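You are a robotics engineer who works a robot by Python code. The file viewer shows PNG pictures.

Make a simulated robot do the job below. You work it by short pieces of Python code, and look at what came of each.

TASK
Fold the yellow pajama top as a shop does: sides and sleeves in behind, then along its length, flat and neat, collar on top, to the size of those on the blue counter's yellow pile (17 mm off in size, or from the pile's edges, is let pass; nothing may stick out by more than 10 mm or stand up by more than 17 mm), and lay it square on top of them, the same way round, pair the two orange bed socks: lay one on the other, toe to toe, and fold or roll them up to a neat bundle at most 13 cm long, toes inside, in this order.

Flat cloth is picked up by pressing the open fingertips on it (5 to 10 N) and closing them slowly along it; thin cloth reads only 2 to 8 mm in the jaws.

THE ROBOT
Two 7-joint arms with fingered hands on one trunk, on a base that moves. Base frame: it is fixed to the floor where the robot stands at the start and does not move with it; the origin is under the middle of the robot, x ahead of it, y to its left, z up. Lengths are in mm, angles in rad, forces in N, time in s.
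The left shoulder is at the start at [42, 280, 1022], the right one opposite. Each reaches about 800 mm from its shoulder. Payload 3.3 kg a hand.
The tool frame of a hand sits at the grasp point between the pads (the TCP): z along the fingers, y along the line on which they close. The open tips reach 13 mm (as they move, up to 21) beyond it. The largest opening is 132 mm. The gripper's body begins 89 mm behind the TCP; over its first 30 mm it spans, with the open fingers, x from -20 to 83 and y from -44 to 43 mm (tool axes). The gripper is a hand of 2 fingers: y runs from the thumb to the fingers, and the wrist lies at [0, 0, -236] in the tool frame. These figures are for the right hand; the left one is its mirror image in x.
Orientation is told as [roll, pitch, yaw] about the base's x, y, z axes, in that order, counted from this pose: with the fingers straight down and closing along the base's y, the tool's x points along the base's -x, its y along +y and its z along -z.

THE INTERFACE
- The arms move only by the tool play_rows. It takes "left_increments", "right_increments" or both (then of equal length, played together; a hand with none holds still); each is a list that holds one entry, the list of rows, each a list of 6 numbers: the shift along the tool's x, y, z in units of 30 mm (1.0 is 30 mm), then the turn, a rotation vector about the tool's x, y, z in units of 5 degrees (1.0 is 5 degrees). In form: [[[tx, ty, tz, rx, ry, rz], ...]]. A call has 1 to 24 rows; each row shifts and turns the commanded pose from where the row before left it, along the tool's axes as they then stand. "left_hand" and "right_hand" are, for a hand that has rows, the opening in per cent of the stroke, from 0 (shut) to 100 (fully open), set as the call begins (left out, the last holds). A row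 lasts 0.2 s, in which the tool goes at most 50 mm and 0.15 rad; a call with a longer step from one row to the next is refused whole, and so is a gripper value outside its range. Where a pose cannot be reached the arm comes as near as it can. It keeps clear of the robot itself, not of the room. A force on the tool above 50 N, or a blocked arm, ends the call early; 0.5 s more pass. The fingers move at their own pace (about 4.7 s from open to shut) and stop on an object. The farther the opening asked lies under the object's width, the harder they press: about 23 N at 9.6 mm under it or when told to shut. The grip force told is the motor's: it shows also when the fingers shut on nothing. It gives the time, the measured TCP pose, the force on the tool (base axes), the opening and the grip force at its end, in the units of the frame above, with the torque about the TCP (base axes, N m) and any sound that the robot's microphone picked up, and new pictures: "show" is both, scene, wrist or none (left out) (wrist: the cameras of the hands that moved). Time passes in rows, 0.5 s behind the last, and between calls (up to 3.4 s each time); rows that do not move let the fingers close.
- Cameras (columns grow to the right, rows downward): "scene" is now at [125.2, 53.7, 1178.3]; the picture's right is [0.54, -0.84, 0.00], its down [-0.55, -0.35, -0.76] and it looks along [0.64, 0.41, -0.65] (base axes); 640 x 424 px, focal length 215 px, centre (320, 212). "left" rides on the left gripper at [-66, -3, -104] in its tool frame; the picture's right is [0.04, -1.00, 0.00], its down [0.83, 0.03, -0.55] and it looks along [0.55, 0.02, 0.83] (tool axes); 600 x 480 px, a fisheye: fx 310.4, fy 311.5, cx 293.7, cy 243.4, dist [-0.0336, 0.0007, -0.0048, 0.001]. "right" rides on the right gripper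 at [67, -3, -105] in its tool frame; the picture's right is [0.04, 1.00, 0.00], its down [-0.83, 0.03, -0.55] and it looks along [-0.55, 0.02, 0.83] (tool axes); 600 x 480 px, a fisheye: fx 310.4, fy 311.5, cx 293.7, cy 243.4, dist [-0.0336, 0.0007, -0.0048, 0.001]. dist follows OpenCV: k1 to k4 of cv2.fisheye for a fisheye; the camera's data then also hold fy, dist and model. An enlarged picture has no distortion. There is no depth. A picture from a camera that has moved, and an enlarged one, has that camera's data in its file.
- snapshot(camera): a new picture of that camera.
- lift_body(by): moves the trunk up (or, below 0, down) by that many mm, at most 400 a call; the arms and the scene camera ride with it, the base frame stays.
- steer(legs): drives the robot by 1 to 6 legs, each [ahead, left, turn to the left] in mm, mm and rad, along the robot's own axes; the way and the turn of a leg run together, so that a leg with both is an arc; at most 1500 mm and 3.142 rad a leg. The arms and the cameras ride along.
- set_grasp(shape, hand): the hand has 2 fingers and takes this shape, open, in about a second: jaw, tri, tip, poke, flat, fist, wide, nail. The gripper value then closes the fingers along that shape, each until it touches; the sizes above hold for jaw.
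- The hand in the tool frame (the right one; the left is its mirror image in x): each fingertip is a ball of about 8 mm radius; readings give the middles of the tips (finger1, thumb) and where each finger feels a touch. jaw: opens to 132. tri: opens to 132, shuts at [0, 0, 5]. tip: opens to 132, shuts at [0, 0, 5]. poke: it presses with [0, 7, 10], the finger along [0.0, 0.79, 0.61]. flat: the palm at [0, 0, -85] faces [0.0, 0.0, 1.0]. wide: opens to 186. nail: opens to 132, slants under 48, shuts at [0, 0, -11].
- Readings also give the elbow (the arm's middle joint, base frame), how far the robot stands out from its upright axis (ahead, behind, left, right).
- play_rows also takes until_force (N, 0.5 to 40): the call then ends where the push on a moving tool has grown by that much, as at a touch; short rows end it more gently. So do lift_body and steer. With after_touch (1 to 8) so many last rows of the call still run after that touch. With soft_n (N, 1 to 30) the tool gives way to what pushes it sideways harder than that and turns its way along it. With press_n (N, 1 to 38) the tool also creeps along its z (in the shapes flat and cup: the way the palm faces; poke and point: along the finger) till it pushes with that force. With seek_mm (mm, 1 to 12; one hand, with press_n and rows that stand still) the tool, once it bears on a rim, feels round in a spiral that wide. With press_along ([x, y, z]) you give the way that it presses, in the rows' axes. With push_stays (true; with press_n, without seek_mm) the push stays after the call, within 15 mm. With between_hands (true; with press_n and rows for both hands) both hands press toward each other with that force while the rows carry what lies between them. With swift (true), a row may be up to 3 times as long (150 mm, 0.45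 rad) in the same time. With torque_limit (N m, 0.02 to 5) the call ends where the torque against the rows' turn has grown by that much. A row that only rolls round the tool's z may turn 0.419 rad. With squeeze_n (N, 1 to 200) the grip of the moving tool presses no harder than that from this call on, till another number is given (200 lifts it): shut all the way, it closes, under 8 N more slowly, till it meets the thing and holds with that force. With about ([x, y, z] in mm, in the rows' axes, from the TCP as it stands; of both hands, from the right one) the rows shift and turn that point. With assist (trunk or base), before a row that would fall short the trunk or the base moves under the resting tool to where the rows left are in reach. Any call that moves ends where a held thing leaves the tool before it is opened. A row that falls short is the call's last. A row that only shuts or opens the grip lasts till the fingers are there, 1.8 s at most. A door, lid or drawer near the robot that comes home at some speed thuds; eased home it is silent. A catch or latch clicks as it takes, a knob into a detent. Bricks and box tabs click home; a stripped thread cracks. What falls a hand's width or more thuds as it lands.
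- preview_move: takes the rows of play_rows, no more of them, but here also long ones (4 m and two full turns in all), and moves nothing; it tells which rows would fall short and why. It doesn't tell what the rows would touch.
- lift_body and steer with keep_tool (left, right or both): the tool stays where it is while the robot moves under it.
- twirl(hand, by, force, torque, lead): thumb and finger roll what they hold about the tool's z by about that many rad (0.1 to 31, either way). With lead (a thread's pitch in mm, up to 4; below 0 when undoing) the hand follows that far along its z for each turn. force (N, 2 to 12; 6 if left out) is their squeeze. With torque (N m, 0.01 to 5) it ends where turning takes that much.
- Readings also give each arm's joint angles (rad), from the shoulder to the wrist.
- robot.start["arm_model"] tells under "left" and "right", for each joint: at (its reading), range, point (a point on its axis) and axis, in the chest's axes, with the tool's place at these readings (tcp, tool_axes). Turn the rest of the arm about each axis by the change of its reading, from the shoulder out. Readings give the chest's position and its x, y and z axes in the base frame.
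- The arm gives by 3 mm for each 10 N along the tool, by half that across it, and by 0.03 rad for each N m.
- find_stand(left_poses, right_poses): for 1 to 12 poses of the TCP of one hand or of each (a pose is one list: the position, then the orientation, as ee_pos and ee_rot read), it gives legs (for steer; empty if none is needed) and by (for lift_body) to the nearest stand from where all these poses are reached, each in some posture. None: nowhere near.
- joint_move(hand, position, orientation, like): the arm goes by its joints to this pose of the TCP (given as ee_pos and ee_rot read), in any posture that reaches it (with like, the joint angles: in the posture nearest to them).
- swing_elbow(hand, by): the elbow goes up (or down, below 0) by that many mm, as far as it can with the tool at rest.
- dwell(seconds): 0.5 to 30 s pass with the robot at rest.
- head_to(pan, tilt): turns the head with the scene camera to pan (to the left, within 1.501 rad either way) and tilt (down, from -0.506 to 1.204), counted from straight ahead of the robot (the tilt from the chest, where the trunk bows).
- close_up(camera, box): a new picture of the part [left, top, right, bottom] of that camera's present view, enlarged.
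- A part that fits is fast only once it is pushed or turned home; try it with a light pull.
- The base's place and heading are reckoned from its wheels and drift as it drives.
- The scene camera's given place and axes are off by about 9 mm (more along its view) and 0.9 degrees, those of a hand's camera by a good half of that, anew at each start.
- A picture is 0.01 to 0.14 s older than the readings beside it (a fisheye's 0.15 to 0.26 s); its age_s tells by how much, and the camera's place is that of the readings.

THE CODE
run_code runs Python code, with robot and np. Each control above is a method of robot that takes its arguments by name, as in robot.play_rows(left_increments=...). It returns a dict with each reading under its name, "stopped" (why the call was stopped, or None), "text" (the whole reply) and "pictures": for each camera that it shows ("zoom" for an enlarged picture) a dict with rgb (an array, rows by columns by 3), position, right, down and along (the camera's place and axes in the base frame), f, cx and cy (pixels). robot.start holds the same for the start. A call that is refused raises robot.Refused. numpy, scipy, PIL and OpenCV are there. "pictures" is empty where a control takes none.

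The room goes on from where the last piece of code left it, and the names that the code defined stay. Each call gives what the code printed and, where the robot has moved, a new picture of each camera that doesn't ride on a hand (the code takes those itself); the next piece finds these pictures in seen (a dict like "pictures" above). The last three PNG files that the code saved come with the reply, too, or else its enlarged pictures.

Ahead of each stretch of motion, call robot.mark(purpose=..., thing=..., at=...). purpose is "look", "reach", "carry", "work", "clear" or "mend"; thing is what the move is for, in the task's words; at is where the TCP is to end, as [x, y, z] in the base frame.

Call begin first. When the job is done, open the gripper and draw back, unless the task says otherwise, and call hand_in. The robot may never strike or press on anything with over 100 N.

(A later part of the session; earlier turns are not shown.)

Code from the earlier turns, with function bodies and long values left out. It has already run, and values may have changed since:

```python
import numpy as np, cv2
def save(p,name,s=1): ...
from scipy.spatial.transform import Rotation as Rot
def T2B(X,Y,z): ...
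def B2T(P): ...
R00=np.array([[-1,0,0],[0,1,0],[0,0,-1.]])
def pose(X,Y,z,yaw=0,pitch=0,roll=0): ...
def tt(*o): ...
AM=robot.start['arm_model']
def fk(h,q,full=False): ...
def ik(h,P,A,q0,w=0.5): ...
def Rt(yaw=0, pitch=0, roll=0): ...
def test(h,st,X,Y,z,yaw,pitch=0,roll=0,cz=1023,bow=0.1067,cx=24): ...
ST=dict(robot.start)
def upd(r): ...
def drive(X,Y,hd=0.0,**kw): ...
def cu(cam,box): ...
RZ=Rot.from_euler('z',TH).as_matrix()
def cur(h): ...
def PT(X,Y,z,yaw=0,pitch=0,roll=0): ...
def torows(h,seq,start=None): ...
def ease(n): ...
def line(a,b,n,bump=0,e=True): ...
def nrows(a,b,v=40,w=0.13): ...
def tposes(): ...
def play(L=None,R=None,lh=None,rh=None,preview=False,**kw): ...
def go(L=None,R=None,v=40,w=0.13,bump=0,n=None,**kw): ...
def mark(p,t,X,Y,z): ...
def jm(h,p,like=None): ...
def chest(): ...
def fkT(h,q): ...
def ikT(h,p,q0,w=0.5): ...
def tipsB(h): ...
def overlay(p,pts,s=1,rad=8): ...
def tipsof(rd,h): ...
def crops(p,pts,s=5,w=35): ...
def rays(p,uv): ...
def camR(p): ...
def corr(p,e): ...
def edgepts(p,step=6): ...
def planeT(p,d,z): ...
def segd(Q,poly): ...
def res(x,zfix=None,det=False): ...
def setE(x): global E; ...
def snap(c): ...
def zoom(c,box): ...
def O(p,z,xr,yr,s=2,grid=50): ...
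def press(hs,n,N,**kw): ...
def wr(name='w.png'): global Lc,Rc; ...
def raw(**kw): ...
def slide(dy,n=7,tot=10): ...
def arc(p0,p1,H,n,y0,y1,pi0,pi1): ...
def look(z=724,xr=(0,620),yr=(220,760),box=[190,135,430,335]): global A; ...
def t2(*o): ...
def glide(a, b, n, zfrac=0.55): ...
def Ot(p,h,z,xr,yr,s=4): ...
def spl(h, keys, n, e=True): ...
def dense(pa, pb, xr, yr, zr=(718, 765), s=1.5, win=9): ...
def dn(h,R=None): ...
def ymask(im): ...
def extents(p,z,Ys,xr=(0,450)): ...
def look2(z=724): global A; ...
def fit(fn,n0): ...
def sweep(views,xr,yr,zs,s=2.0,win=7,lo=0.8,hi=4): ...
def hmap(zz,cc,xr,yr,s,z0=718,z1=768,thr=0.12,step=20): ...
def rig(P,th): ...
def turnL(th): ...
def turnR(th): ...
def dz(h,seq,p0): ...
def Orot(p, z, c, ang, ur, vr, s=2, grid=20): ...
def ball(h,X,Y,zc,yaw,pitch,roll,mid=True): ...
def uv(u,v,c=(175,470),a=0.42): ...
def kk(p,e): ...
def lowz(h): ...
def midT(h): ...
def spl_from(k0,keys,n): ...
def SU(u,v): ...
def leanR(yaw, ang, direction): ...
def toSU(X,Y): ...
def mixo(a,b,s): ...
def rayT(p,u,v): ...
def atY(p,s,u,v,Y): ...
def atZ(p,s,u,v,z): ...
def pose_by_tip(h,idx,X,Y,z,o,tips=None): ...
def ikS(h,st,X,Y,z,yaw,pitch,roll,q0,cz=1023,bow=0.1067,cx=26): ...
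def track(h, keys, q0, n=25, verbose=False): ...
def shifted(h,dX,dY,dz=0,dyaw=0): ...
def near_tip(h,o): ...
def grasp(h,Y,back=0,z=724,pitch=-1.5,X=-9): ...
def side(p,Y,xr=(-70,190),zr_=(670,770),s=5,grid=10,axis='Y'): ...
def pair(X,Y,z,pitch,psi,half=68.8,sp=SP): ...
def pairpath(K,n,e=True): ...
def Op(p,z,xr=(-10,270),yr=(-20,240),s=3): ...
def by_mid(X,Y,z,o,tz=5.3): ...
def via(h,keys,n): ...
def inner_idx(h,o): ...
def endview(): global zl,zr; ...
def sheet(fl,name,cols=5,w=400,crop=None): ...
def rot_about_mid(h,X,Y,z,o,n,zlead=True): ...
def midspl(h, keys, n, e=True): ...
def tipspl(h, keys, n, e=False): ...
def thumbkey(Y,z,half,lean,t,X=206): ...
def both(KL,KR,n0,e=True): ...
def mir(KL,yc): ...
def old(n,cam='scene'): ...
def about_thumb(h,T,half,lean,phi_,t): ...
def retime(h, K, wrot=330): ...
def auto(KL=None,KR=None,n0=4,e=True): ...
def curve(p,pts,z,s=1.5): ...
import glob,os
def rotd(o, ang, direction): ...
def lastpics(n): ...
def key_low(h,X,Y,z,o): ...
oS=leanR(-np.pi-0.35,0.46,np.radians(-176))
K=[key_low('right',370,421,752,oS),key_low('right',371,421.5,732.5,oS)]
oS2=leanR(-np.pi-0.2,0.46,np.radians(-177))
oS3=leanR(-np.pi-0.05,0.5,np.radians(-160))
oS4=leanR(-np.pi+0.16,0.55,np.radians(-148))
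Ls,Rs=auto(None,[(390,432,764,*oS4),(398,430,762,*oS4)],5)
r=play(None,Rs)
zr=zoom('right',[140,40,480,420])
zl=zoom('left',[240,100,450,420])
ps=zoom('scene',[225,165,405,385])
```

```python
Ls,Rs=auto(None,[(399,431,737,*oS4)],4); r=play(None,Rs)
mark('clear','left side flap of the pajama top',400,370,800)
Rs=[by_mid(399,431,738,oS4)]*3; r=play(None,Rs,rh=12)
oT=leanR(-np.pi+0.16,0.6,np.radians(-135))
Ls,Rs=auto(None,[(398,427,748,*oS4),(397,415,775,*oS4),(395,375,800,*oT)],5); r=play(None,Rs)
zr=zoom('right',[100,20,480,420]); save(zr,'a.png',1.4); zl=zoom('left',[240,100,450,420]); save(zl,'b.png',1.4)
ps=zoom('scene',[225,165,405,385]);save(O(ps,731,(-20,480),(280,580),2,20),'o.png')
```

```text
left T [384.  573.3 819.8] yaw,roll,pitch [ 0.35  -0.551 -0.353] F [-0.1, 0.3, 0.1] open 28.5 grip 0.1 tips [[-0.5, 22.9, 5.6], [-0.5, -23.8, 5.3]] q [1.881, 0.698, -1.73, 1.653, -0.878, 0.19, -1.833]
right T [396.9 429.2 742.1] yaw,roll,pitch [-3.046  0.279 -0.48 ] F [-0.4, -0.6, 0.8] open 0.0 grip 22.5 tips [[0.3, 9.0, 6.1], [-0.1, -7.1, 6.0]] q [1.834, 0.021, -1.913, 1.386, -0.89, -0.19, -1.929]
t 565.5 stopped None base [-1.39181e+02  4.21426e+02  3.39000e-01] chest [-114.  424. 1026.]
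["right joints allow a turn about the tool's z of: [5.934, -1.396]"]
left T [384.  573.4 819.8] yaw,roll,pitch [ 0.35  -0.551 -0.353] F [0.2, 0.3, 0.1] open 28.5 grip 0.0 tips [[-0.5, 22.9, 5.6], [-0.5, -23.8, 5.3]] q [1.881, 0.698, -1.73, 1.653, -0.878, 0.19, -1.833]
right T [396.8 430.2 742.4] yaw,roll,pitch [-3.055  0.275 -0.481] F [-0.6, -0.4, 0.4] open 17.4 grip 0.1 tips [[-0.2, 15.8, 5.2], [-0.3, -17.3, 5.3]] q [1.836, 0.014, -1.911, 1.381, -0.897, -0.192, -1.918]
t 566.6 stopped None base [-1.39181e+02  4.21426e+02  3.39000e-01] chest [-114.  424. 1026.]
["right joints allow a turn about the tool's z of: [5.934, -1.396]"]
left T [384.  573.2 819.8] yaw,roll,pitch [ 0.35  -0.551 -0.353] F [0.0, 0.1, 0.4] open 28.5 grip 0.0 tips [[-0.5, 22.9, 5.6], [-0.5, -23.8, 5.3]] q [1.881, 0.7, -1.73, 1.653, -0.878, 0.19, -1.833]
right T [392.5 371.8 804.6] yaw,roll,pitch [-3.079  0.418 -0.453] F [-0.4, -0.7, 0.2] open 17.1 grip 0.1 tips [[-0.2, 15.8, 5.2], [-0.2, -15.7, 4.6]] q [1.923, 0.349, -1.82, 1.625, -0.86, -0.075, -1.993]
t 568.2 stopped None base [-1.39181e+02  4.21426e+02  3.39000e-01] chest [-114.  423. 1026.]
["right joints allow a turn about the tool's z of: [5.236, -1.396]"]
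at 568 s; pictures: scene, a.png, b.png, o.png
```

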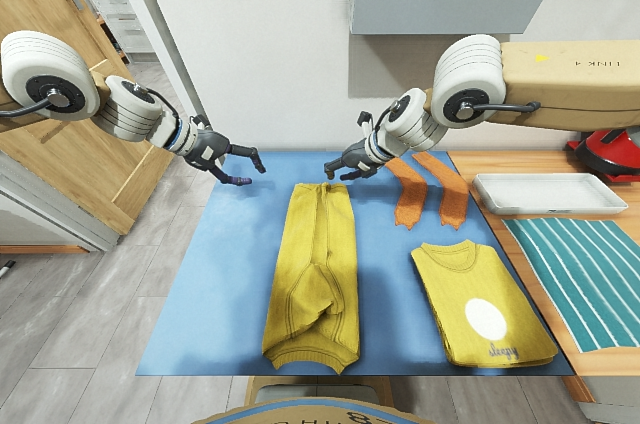

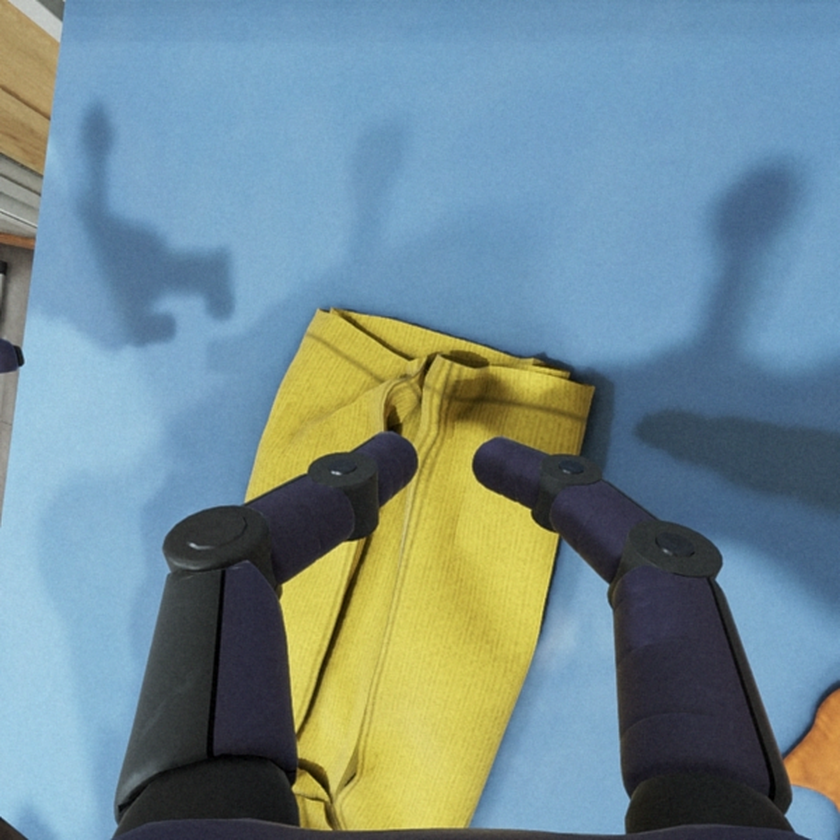

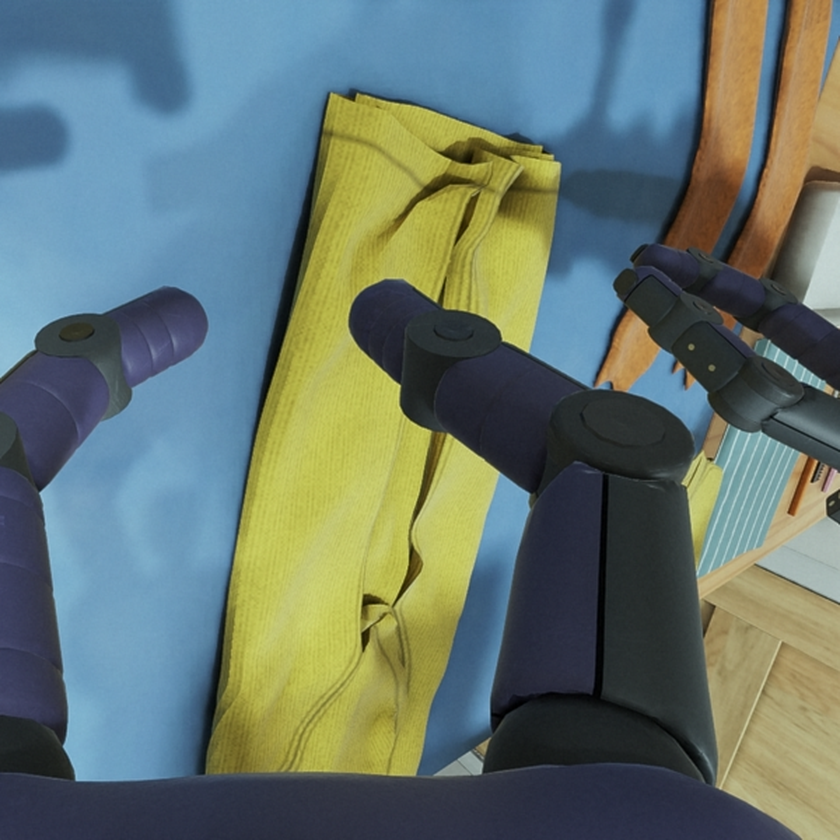

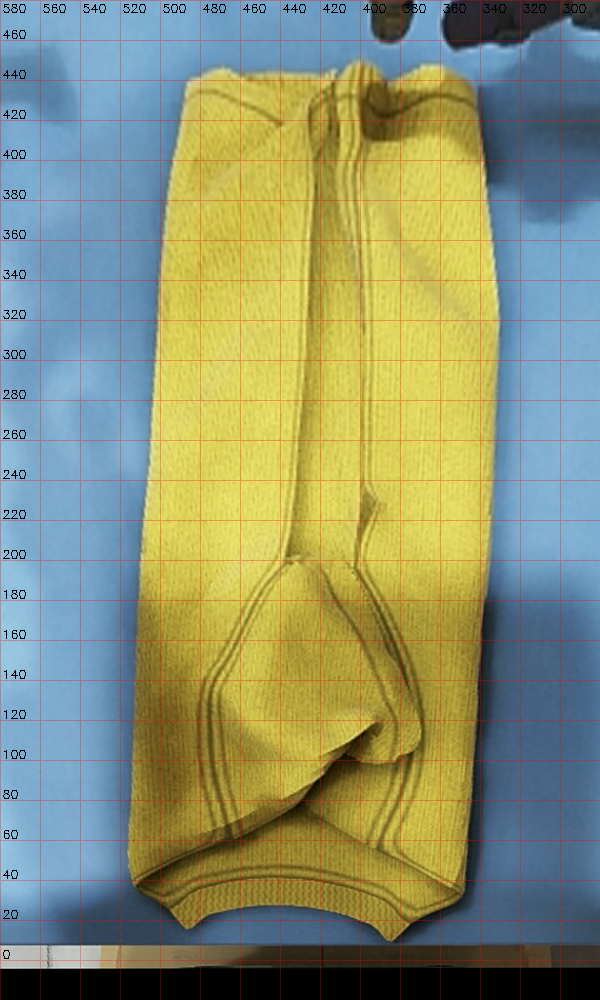

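```python
fl=[f for f in sorted(glob.glob('pics/*_scene.png'),key=lambda f:int(os.path.basename(f).split('_')[0])) if 350<=int(os.path.basename(f).split('_')[0])<=450]
print(len(fl))
sheet(fl[::max(1,len(fl)//24)][:28],'a.png',cols=4,w=400,crop=(170,110,490,390))
```

```text
18
at 568 s; pictures: a.png
```

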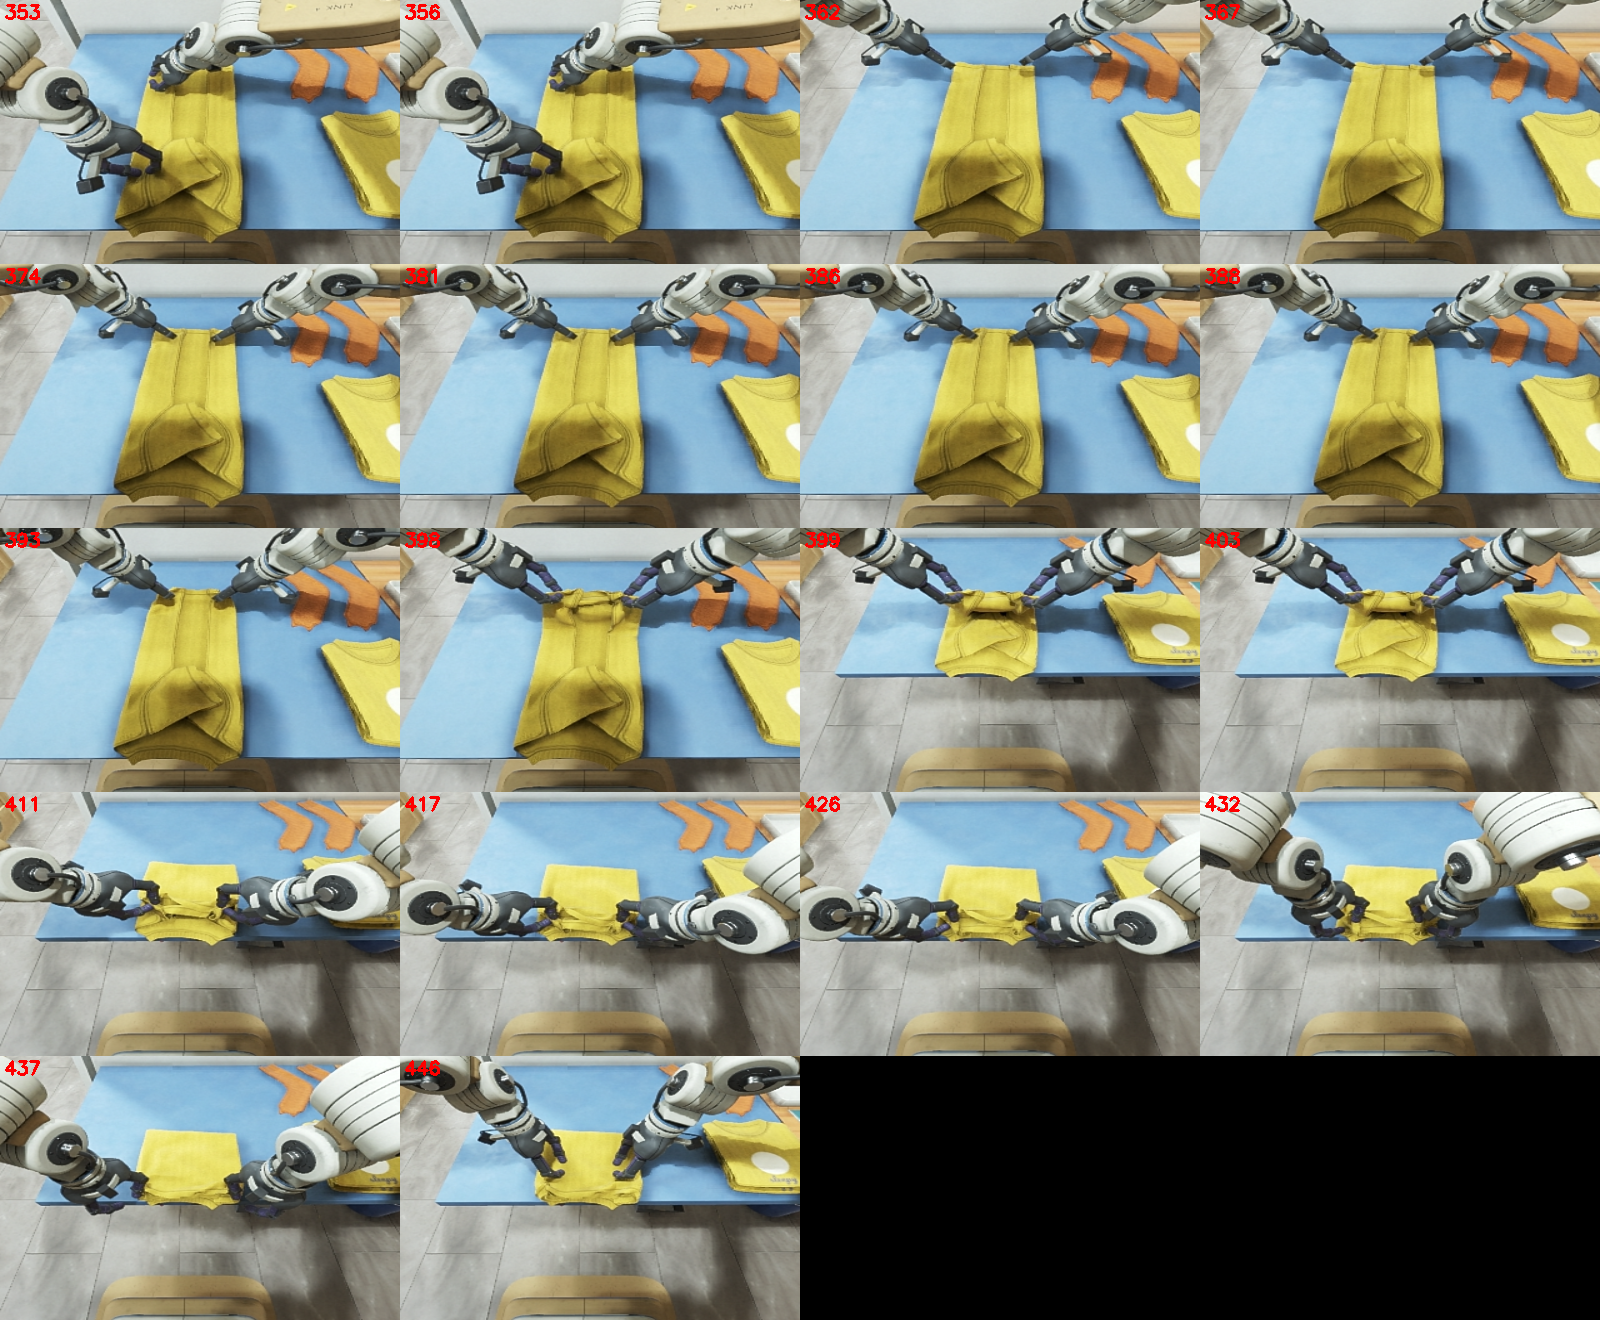

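```python
AXA=np.radians(-2.8); AX0=np.array([240,420.0])
def UV(u,v): return AX0+u*np.array([np.cos(AXA),np.sin(AXA)])+v*np.array([-np.sin(AXA),np.cos(AXA)])
def LR(keys,dv=0):
    # keys for the right hand: (u from X=240, half width, z, yaw, pitch, lean)
    KR=[(*UV(k[0],-k[1]+dv),k[2],k[3]+AXA,k[4],k[5]) for k in keys]
    KL=[(*UV(k[0],k[1]+dv),k[2],np.pi-k[3]+AXA,k[4],-k[5]) for k in keys]
    return KL,KR
mark('reach','hem of the pajama top',420,345,765)
KL,KR=LR([(168,92,800,np.pi/2,-0.4,0.48),(180,72,768,0,-0.35,0.42)],dv=3)
KL[0]=(400,540,805,*KL[0][3:]); 
def fixyaw(h,K):
    return K
# keep the way round: start yaw is taken nearest to the first key
Ls,Rs=auto(KL,KR,18,e=False)
print(len(Ls)); r=play(Ls,Rs,preview=True)
```

```text
Traceback (most recent call last):
  File "code280", line 14, in <module>
    Ls,Rs=auto(KL,KR,18,e=False)
          ~~~~^^^^^^^^^^^^^^^^^^
  File "code221", line 13, in auto
    return fit(lambda n:(f('left',KL,n),f('right',KR,n)),n0)
  File "code73", line 10, in fit
    raise ValueError('too long')
ValueError: too long
at 568 s; pictures: none, as the robot has not moved
```

```python
def even(KL,KR,vmax=45,wmax=0.145,soft=(1,1)):
    ts=[retime(h,K) for h,K in(('left',KL),('right',KR)) if K is not None]
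    t=np.cumsum(np.max([np.diff(np.r_[0,x]) for x in ts],axis=0));N=400
    D={h:[cur(h)]+midspl(h,[(*k[:6],tt) for k,tt in zip(K,t)],N,False) for h,K in(('left',KL),('right',KR)) if K is not None}
    c=np.zeros(N)
    for h,s in D.items():
        c=np.maximum(c,[max(np.linalg.norm(b[0]-a[0])/vmax,np.linalg.norm(Rot.from_matrix(a[1].T@b[1]).as_rotvec())/wmax) for a,b in zip(s[:-1],s[1:])])
    C=np.r_[0,np.cumsum(c)];n=int(np.ceil(C[-1]+0.5*sum(soft)+0.1))
    w=np.ones(n)
    if soft[0]:w[0]=0.5
    if soft[1]:w[-1]=0.5
    tg=np.cumsum(w)/w.sum()*C[-1];x=np.interp(tg,C,np.arange(N+1))
    def at(s,x):
        i=min(int(x),N-1);f=x-i;a,b=s[i],s[i+1]
        return a[0]+(b[0]-a[0])*f,a[1]@Rot.from_rotvec(Rot.from_matrix(a[1].T@b[1]).as_rotvec()*f).as_matrix()
    return tuple([at(D[h],v) for v in x] if h in D else None for h in('left','right'))
Ls,Rs=even(KL,KR,45,0.148)
print(len(Ls)); r=play(Ls[:24],Rs[:24],preview=True)
```

```text
24
every row is in reach
left fingertips at the last pose, as now bent (base frame): [[657.0, 605.0, 776.0], [650.0, 649.0, 760.0]]
right fingertips at the last pose, as now bent (base frame): [[688.0, 502.0, 774.0], [701.0, 475.0, 761.0]]
at 568 s; pictures: scene
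```

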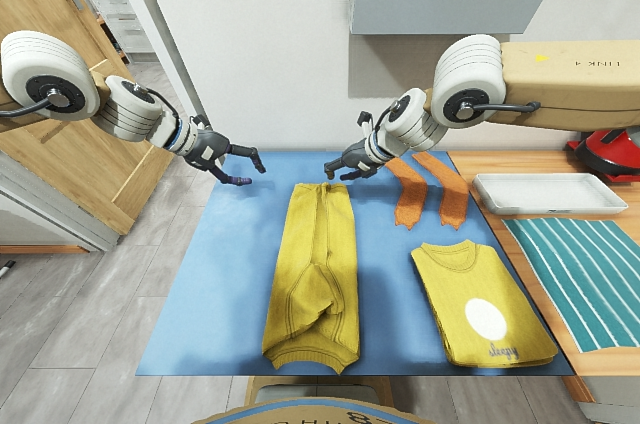

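```python
def camz(h,s): 
    x=90 if h=='right' else -90
    return min((P+R@np.array([x,0,-105]))[2] for P,R in s)
print(camz('left',Ls),camz('right',Rs))
FU=[180,152,102,45,-15,-75,-130,-173,-186,-188]
FZ=[734,778,828,865,880,866,832,796,776,757]
FY=[0,0.15,0.55,1.05,1.57,2.1,2.6,3.0,np.pi,np.pi]
FL=[0.5,0.75,0.95,1.05,1.1,1.05,1.0,0.95,0.9,0.9]
FK=[(u,76,z,y,-0.35+0.75*y/np.pi,l) for u,z,y,l in zip(FU,FZ,FY,FL)]
KLf,KRf=LR(FK)
for h,K,K0 in(('left',KLf,KL),('right',KRf,KR)):
    P,R=cur(h);eu=Rot.from_matrix(RZ.T@R@R00.T).as_euler('zxy');y0=eu[0]+(2*np.pi if (h=='right' and eu[0]<0) else 0)
    ks=[(-139,421,*B2T(P),y0,eu[2],eu[1])]+[(-139,421,*k) for k in K0+K]
    out,worst,mm,jump=track(h,ks,ST[h+'_joints'] if h+'_joints' in ST else [v for k_,v in ST.items() if k_.startswith(h) and 'joint' in k_ and len(v)==7][0],n=8)
    print(h,worst,mm,jump)
    for o in out:print('  ',o)
print(np.array(AM['right']['range']).round(2))
```

```text
827.7845052979267 830.3183635157333
left 0.0 0.03 0.18
   (array([ 1.75,  0.57, -1.56,  1.57, -1.01,  0.01, -0.69]), np.float64(0.0))
   (array([ 1.58,  0.28, -1.33,  1.2 , -1.19, -0.14,  0.72]), np.float64(0.0))
   (array([ 1.48,  0.33, -1.33,  1.21, -1.07, -0.11,  0.62]), np.float64(0.0))
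   (array([ 1.43,  0.51, -1.23,  1.38, -1.01,  0.1 ,  0.47]), np.float64(0.0))
   (array([ 1.41,  0.67, -1.17,  1.59, -0.96,  0.28,  0.23]), np.float64(0.0))
   (array([ 1.39,  0.81, -1.13,  1.84, -0.9 ,  0.37, -0.03]), np.float64(0.0))
   (array([ 1.35,  0.93, -1.11,  2.07, -0.81,  0.39, -0.32]), np.float64(0.0))
   (array([ 1.33,  1.01, -1.12,  2.27, -0.8 ,  0.35, -0.66]), np.float64(0.0))
   (array([ 1.26,  1.06, -1.17,  2.41, -0.79,  0.29, -1.08]), np.float64(0.0))
   (array([ 1.17,  1.06, -1.24,  2.48, -0.79,  0.21, -1.48]), np.float64(0.0))
   (array([ 1.15,  1.03, -1.27,  2.48, -0.83,  0.18, -1.62]), np.float64(0.0))
   (array([ 1.1 ,  1.02, -1.3 ,  2.44, -0.82,  0.15, -1.7 ]), np.float64(0.0))
right 1.5 0.02 0.9
   (array([ 1.71,  0.49, -1.5 ,  1.52, -1.05, -0.03, -0.6 ]), np.float64(0.0))
   (array([ 1.55,  0.32, -1.27,  1.26, -1.24, -0.18,  0.81]), np.float64(0.0))
   (array([ 1.44,  0.39, -1.26,  1.27, -1.12, -0.15,  0.7 ]), np.float64(0.0))
   (array([ 1.39,  0.55, -1.16,  1.42, -1.07,  0.07,  0.55]), np.float64(0.0))
   (array([ 1.36,  0.69, -1.09,  1.63, -1.02,  0.26,  0.32]), np.float64(0.0))
   (array([ 1.34,  0.81, -1.04,  1.87, -0.95,  0.35,  0.07]), np.float64(0.0))
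   (array([ 1.29,  0.92, -1.02,  2.1 , -0.87,  0.36, -0.21]), np.float64(0.0))
   (array([ 1.27,  0.97, -1.03,  2.31, -0.86,  0.31, -0.53]), np.float64(0.0))
   (array([ 1.19,  0.99, -1.08,  2.44, -0.85,  0.23, -0.93]), np.float64(0.0))
   (array([ 2.09,  0.78, -2.52,  2.49, -0.01,  0.12, -1.38]), np.float64(1.5))
   (array([ 2.04,  0.72, -2.54,  2.49, -0.  ,  0.08, -1.52]), np.float64(0.0))
   (array([ 1.96,  0.71, -2.55,  2.46,  0.01,  0.05, -1.58]), np.float64(0.0))
[[-1.15  2.97]
 [-0.4   2.57]
 [-2.57  2.57]
 [ 0.03  2.51]
 [-1.47  1.47]
 [-2.01  2.01]
 [-3.    3.  ]]
at 568 s; pictures: none, as the robot has not moved
```

```python
drive(-181,421); tposes()
Ls,Rs=even(KL,KR,45,0.148)
print(len(Ls)); r=play(Ls[:24],Rs[:24],preview=True)
if 'every row' in r['text'] and len(Ls)<=24:
    r=play(Ls,Rs,lh=21,rh=21)
    zl=zoom('left',[170,110,430,370]); zr=zoom('right',[170,110,430,370])
    save(np.hstack([zl['rgb'],zr['rgb']]),'a.png',1.2)
    save(np.hstack([Ot(zl,'left',729,(370,470),(430,530),6),Ot(zr,'right',729,(370,470),(300,400),6)]),'o.png')
```

```text
left T [344.7 572.3 817.6] yaw,roll,pitch [ 0.35  -0.552 -0.348] F [0.1, 0.1, 0.3] open 28.5 grip 0.1 tips [[-0.5, 22.9, 5.6], [-0.5, -23.8, 5.3]] q [1.878, 0.695, -1.731, 1.642, -0.878, 0.194, -1.836]
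right T [352.8 371.  802. ] yaw,roll,pitch [-3.081  0.417 -0.451] F [-0.7, -0.5, 0.2] open 17.1 grip 0.0 tips [[-0.2, 15.8, 5.2], [-0.2, -15.7, 4.6]] q [1.92, 0.346, -1.822, 1.616, -0.859, -0.072, -1.997]
t 569.2 stopped None base [-1.83844e+02  4.23088e+02  3.40000e-01] chest [-154.  423. 1026.]
24
every row is in reach
left fingertips at the last pose, as now bent (base frame): [[655.0, 604.0, 778.0], [649.0, 648.0, 762.0]]
right fingertips at the last pose, as now bent (base frame): [[687.0, 501.0, 776.0], [699.0, 475.0, 764.0]]
left T [419.8 488.1 775.1] yaw,roll,pitch [ 3.088 -0.419 -0.351] F [0.6, -0.2, 0.3] open 26.4 grip 0.0 tips [[-0.1, 22.1, 5.8], [0.8, -22.2, 5.2]] q [1.6, 0.147, -1.253, 0.843, -1.22, -0.12, 0.476]
right T [412.8 339.8 774.1] yaw,roll,pitch [-0.049  0.422 -0.352] F [-0.4, -0.6, 0.0] open 28.5 grip 0.1 tips [[0.1, 22.1, 4.8], [0.2, -21.9, 4.5]] q [1.559, 0.215, -1.178, 0.941, -1.262, -0.175, 0.578]
t 575.2 stopped None base [-1.83750e+02  4.23055e+02  3.40000e-01] chest [-155.  423. 1026.]
["left joints allow a turn about the tool's z of: [4.363, -3.665]", "right joints allow a turn about the tool's z of: [3.491, -4.363]"]
at 575 s; pictures: scene, a.png, o.png
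```

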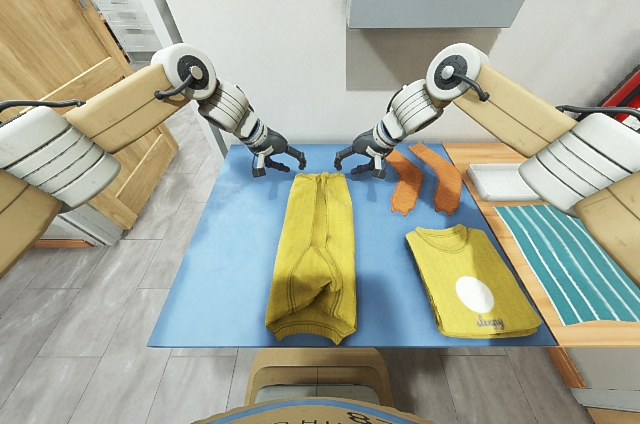

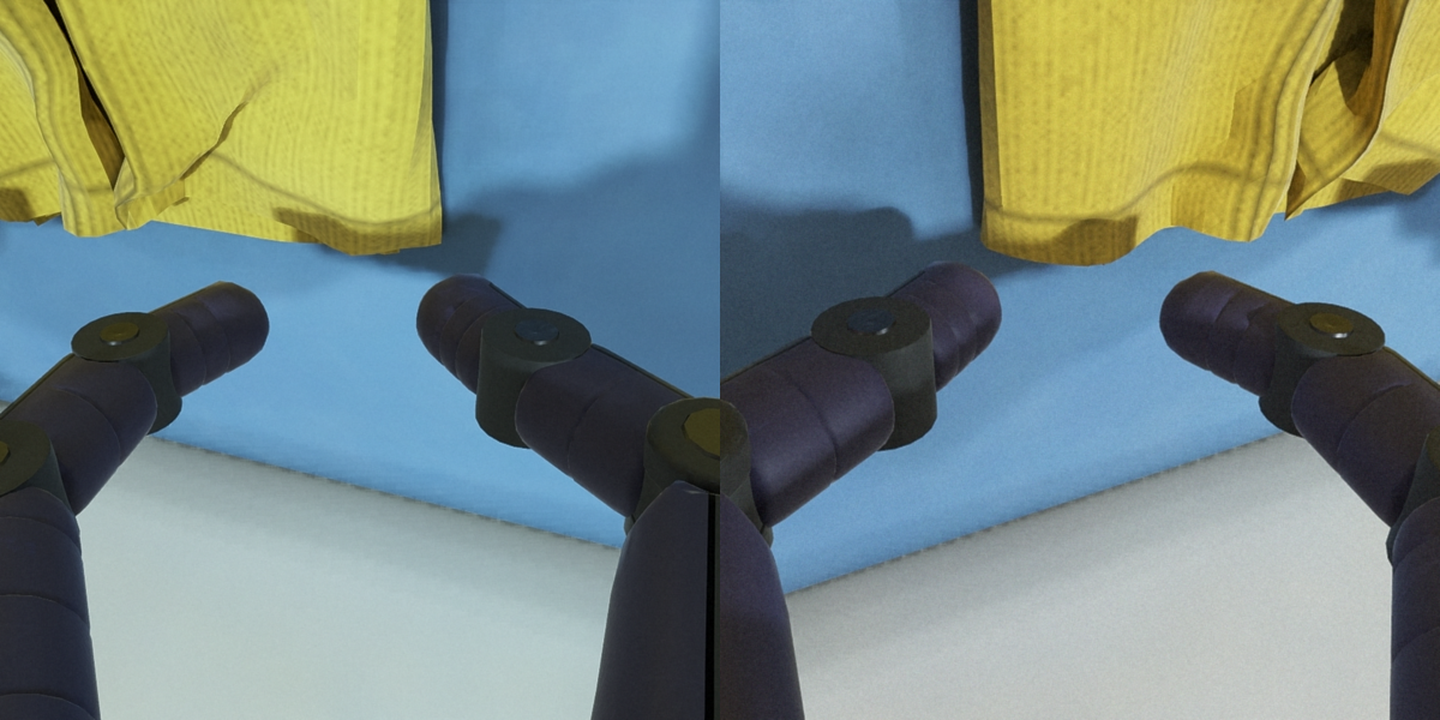

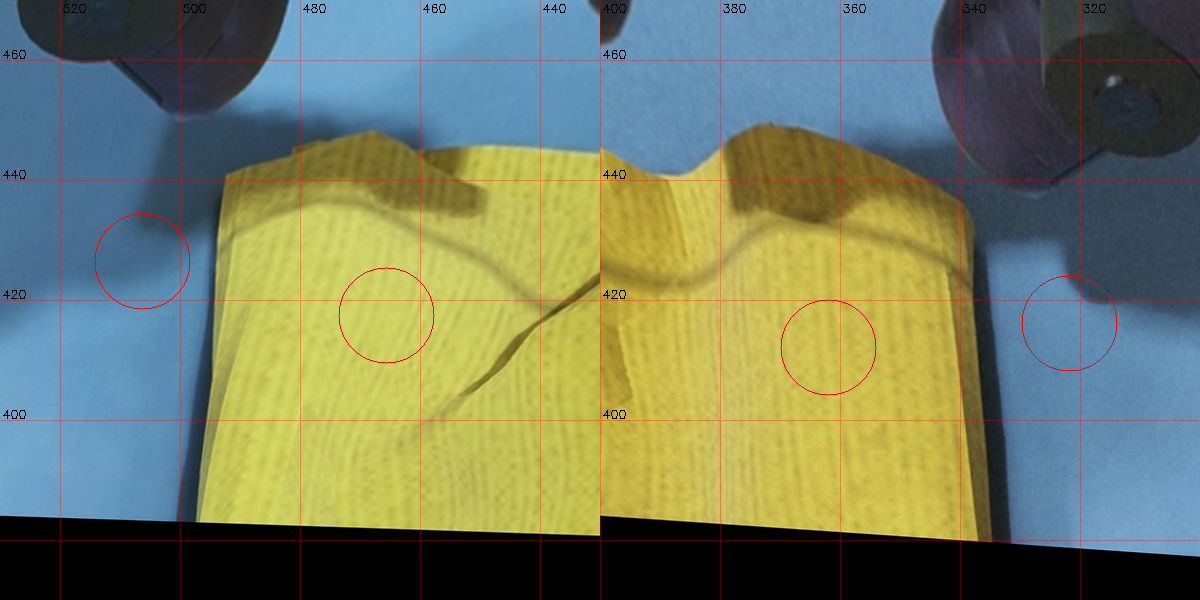

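```python
def key_in(h,X,Y,z,o,tips=None):
    # key from the higher (inner) ball
    R=RZ@Rt(*o);T=[R@np.array(t) for t in (tips or ST[h+'_fingertips'])];hi=max(T,key=lambda t:t[2]);m=R@np.array([0,0,5.3])
    return (*B2T(T2B(X,Y,z)-hi+m),*o)
oR=(AXA,-0.36,0.15); oL=(np.pi+AXA,-0.36,-0.15)
KR=[key_in('right',416,356.5,755,mixo(oR,(AXA,-0.36,0.42),0.4)),key_in('right',416,356.5,735,oR)]
KL=[key_in('left',421,475,755,mixo(oL,(np.pi+AXA,-0.36,-0.42),0.4)),key_in('left',421,475,735,oL)]
Ls,Rs=auto(KL,KR,6); r=play(Ls,Rs,preview=True)
if 'every row' in r['text']:
    r=play(Ls,Rs)
    print([B2T(t).round(1) for t in tipsB('left')],[B2T(t).round(1) for t in tipsB('right')])
    zl=zoom('left',[190,130,400,340]); zr=zoom('right',[190,130,400,340])
    save(np.hstack([zl['rgb'],zr['rgb']]),'a.png',1.2)
```

```text
every row is in reach
left fingertips at the last pose, as now bent (base frame): [[655.0, 615.0, 735.0], [644.0, 658.0, 730.0]]
right fingertips at the last pose, as now bent (base frame): [[690.0, 502.0, 735.0], [704.0, 461.0, 728.0]]
left T [420.9 497.2 738.2] yaw,roll,pitch [ 3.095 -0.152 -0.361] F [1.5, 0.1, 2.1] open 26.1 grip 0.0 tips [[-0.1, 22.1, 5.8], [0.8, -22.2, 5.2]] q [1.625, -0.042, -1.396, 0.654, -1.248, -0.269, 0.538]
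right T [414.8 333.8 737.6] yaw,roll,pitch [-0.048  0.146 -0.358] F [-0.6, -1.4, 3.5] open 28.8 grip 0.1 tips [[0.1, 22.1, 4.8], [-0.2, -20.8, 3.9]] q [1.593, 0.026, -1.325, 0.761, -1.292, -0.342, 0.648]
t 577.0 stopped None base [-1.83750e+02  4.23055e+02  3.40000e-01] chest [-156.  423. 1026.]
["left joints allow a turn about the tool's z of: [4.363, -4.189]", "right joints allow a turn about the tool's z of: [4.363, -4.538]"]
[array([420.7, 474.5, 735.6]), array([425.6, 518.3, 730.9])] [array([416.3, 356.4, 736.5]), array([416.5, 313.8, 730.9])]
at 577 s; pictures: scene, a.png
```

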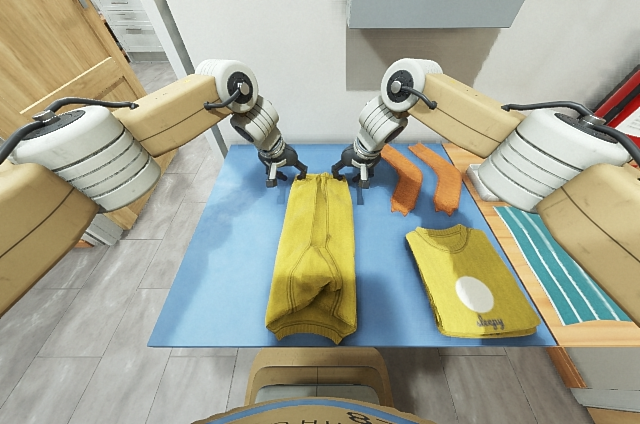

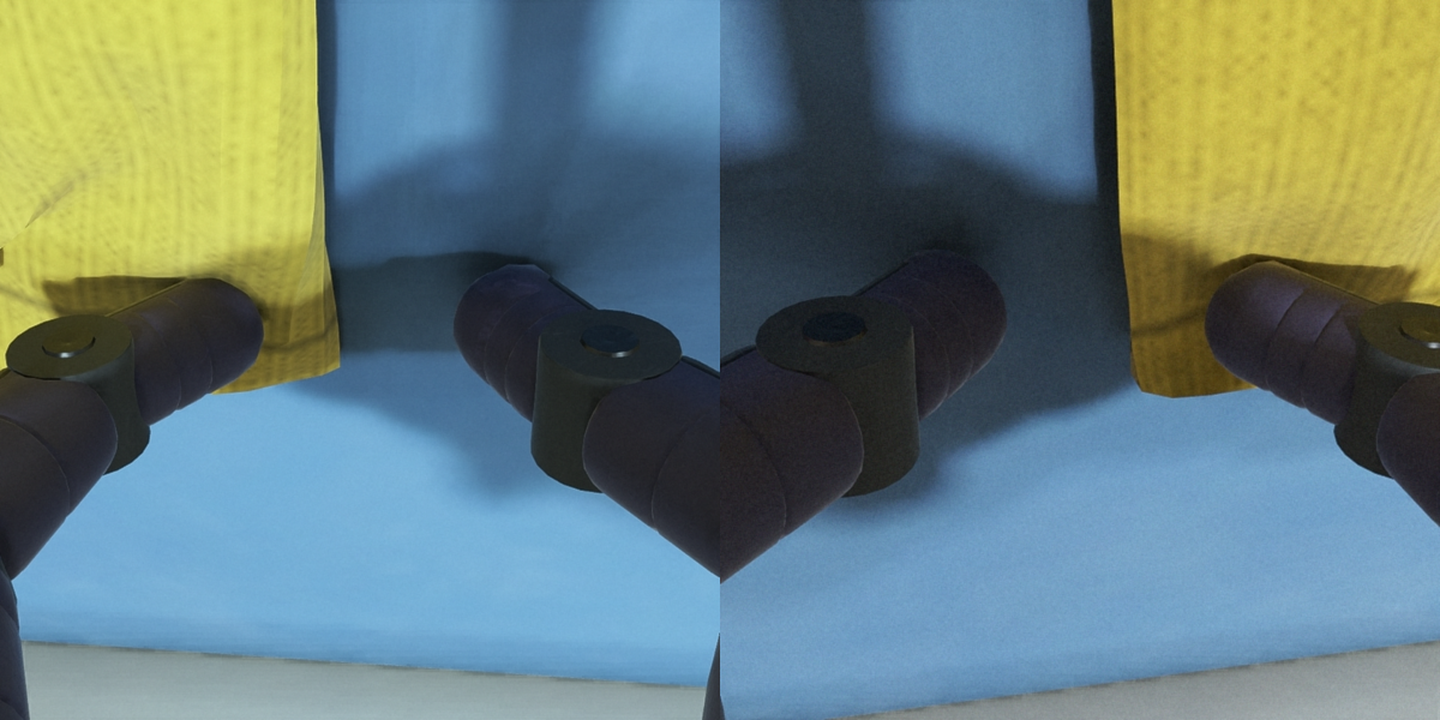

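```python
mark('work','hem of the pajama top',400,345,770)
oR2=(AXA,-0.36,0.26); oL2=(np.pi+AXA,-0.36,-0.26)
Rs=midspl('right',[(416.3,348,732.2,*oR2,1)],4,False); Ls=midspl('left',[(421.7,483.3,732.2,*oL2,1)],4,False)
r=play(Ls+[Ls[-1]]*3,Rs+[Rs[-1]]*3,lh=0,rh=0)
print([B2T(t).round(1) for t in tipsB('left')],[B2T(t).round(1) for t in tipsB('right')])
KL,KR=LR([(174,68.5,748,0.03,-0.35,0.45),(162,70,768,0.12,-0.32,0.66)],dv=4.3)
Ls,Rs=even(KL,KR,25,0.13); r=play(Ls,Rs)
zl=zoom('left',[130,60,430,360]); zr=zoom('right',[160,60,460,360])
save(np.hstack([zl['rgb'],zr['rgb']]),'a.png',1.2); ps=zoom('scene',[250,130,390,260]); save(ps,'b.png',1.5)
```

```text
left T [420.2 484.8 737.4] yaw,roll,pitch [ 3.093 -0.261 -0.36 ] F [0.2, 0.9, 2.7] open 0.0 grip 23.1 tips [[0.7, 8.4, 6.1], [0.2, -6.1, 4.9]] q [1.588, 0.024, -1.349, 0.735, -1.199, -0.227, 0.51]
right T [415.  346.7 736.9] yaw,roll,pitch [-0.052  0.255 -0.363] F [-0.1, -2.2, 4.8] open 0.0 grip 23.0 tips [[-0.6, 9.5, 6.5], [-0.2, -6.0, 5.0]] q [1.555, 0.084, -1.281, 0.829, -1.237, -0.298, 0.618]
t 578.7 stopped None base [-1.83750e+02  4.23055e+02  3.40000e-01] chest [-156.  423. 1026.]
["left joints allow a turn about the tool's z of: [4.363, -3.84]", "right joints allow a turn about the tool's z of: [3.84, -4.538]"]
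[array([421.7, 475.1, 734. ]), array([422.8, 489.5, 731.7])] [array([417.4, 357.5, 733.6]), array([417.1, 342.1, 730.9])]
left T [403.8 490.3 771.2] yaw,roll,pitch [ 2.976 -0.661 -0.322] F [0.4, 0.0, 0.3] open 0.0 grip 10.3 tips [[0.7, 8.4, 6.1], [-0.4, -6.3, 4.5]] q [1.484, 0.305, -1.175, 0.974, -1.134, 0.061, 0.295]
right T [396.7 342.5 770.1] yaw,roll,pitch [ 0.073  0.667 -0.321] F [-0.5, -0.4, 0.1] open 0.0 grip 10.1 tips [[-0.6, 9.5, 6.5], [-0.2, -6.0, 5.0]] q [1.445, 0.349, -1.107, 1.03, -1.173, 0.028, 0.372]
t 580.3 stopped None base [-1.83750e+02  4.23055e+02  3.40000e-01] chest [-155.  423. 1026.]
["left joints allow a turn about the tool's z of: [4.189, -3.84]", "right joints allow a turn about the tool's z of: [2.967, -4.189]"]
at 580 s; pictures: scene, a.png, b.png
```

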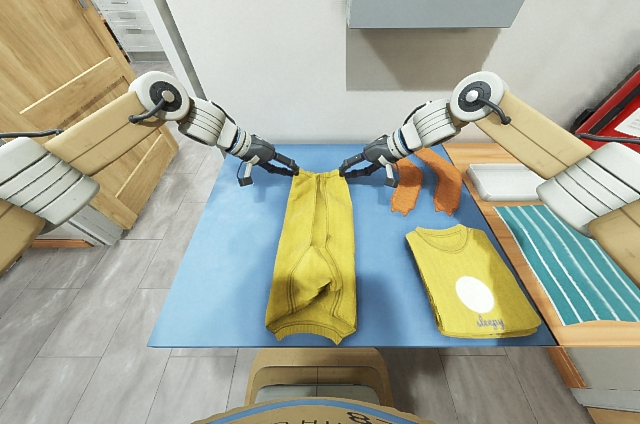

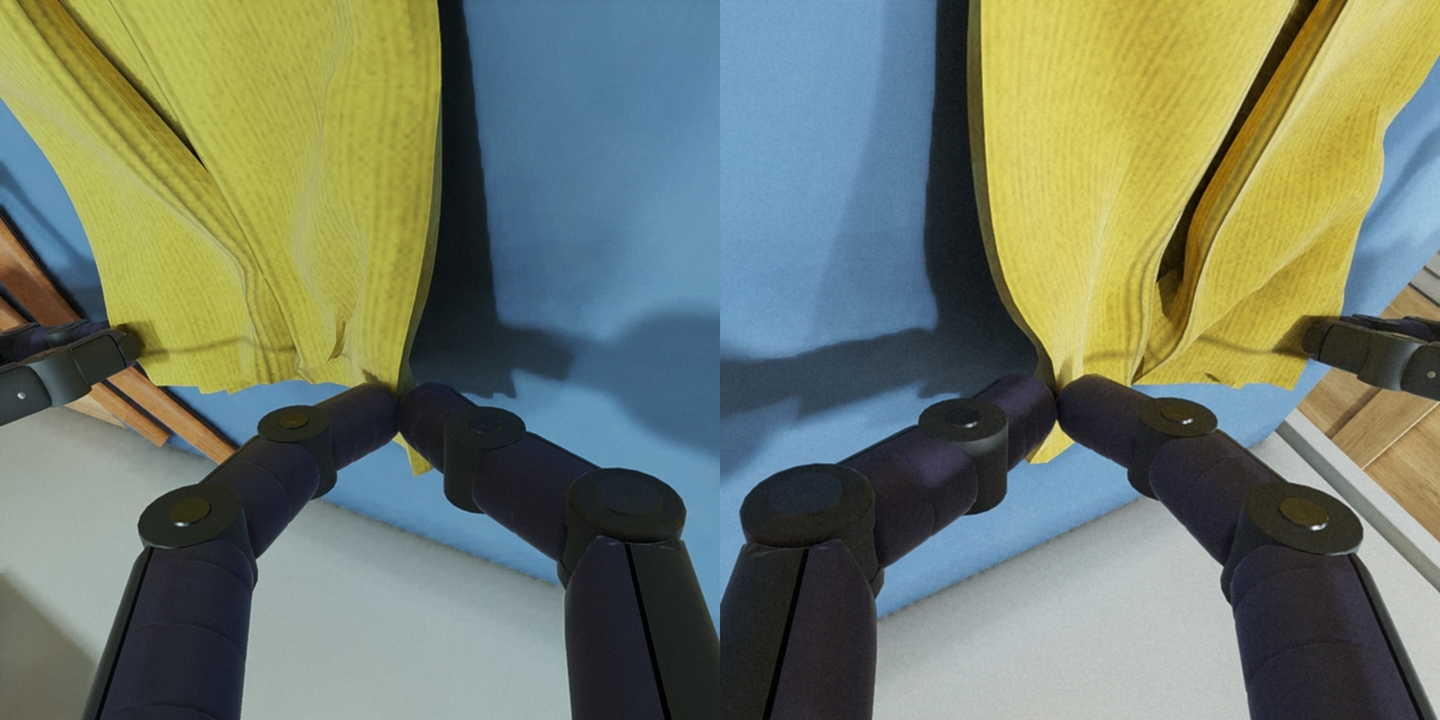

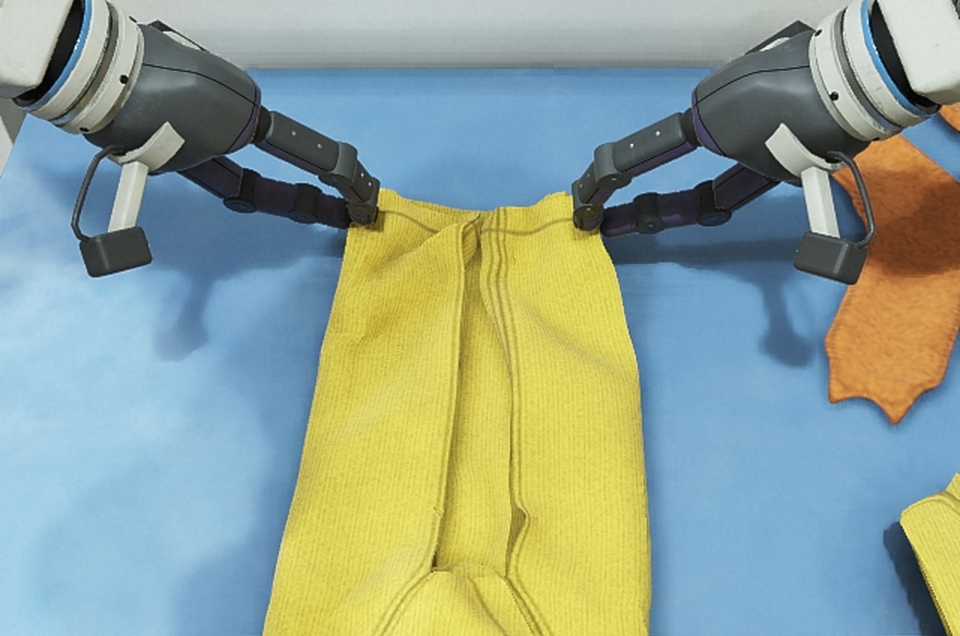

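```python
mark('work','hem of the pajama top',225,350,878)
def FKey(u,z,y,l,hw=70.8): return (u,hw,z,y,-0.35+0.75*y/np.pi,l)
def LRv(keys,dvs):
    out=[LR([k],dv=d) for k,d in zip(keys,dvs)];return [o[0][0] for o in out],[o[1][0] for o in out]
KL,KR=LRv([FKey(105,826,0.55,0.95),FKey(48,862,1.05,1.07),FKey(-12,876,1.57,1.12)],[3.8,3,2.2])
Ls,Rs=even(KL,KR,30,0.13); print(len(Ls),camz('left',Ls),camz('right',Rs))
r=play(Ls,Rs,preview=True)
if 'every row' in r['text']:
    r=play(Ls,Rs)
    wr(); ps=zoom('scene',[230,130,410,360]); save(ps,'b.png',1.6)
```

```text
12 816.7470222091106 820.4029572795446
every row is in reach
left fingertips at the last pose, as now bent (base frame): [[464.0, 566.0, 875.0], [477.0, 572.0, 876.0]]
right fingertips at the last pose, as now bent (base frame): [[501.0, 434.0, 876.0], [516.0, 437.0, 876.0]]
left T [231.5 497.8 877.7] yaw,roll,pitch [ 1.526 -1.114  0.024] F [-0.2, -0.3, 0.7] open 0.0 grip 10.0 tips [[0.7, 8.4, 6.1], [-1.4, -5.9, 4.9]] q [1.319, 0.812, -1.019, 1.845, -0.942, 0.436, -0.456]
right T [225.1 347.6 878.6] yaw,roll,pitch [1.523 1.122 0.031] F [-0.9, -0.3, 0.2] open 0.0 grip 10.6 tips [[-0.6, 9.5, 6.5], [-0.2, -6.0, 5.0]] q [1.265, 0.803, -0.939, 1.864, -0.99, 0.422, -0.363]
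t 583.6 stopped None base [-1.83750e+02  4.23055e+02  3.40000e-01] chest [-156.  423. 1025.]
["left joints allow a turn about the tool's z of: [2.618, -3.491]", "right joints allow a turn about the tool's z of: [3.491, -2.793]"]
at 584 s; pictures: scene, w.png, b.png
```

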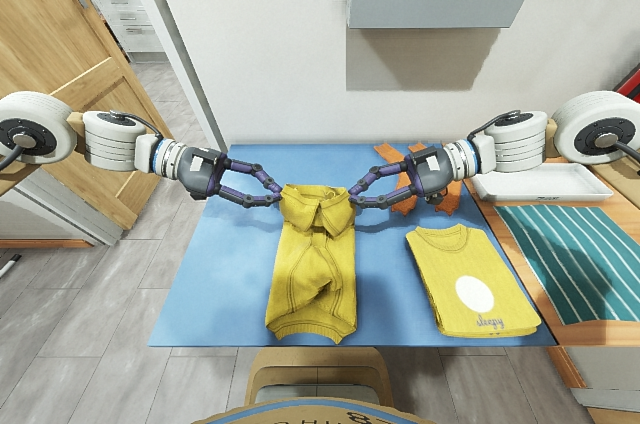

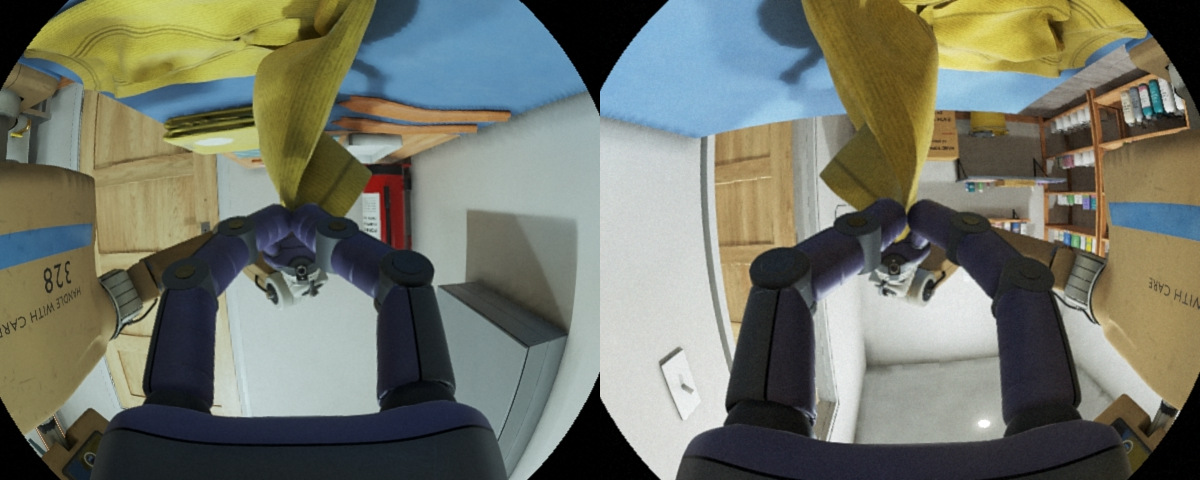

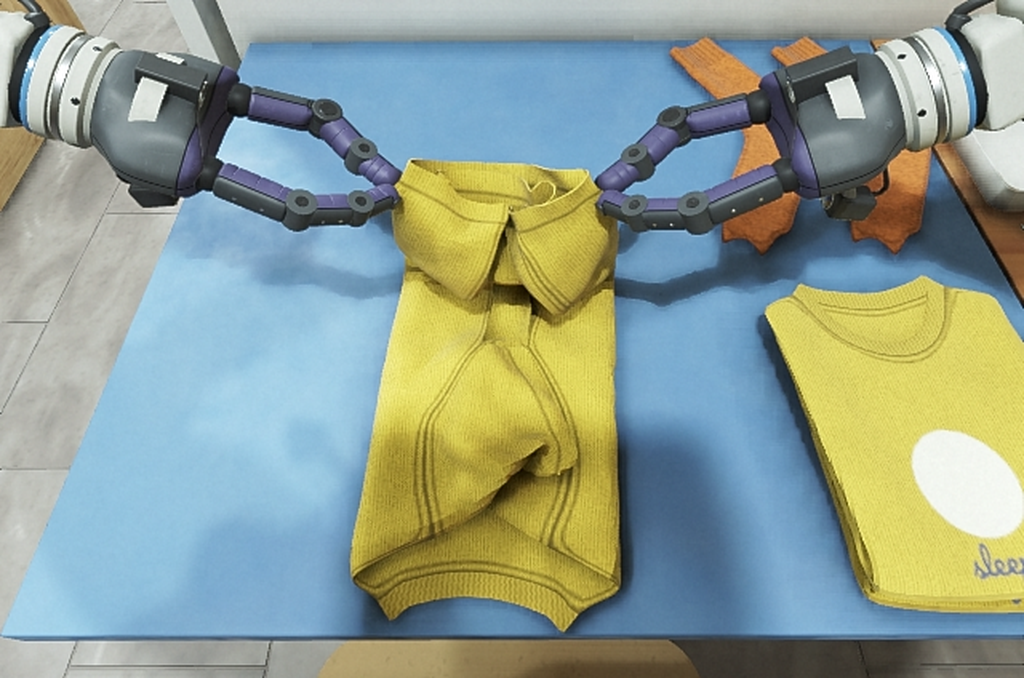

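```python
zl=zoom('left',[150,0,450,260]); zr=zoom('right',[150,0,450,260]); z1=zoom('scene',[270,175,365,260])
save(np.hstack([zl['rgb'][::-1,::-1],zr['rgb'][::-1,::-1]]),'a.png',1.2); save(z1,'b.png',1.6)
```

```text
at 587 s; pictures: a.png, b.png
```

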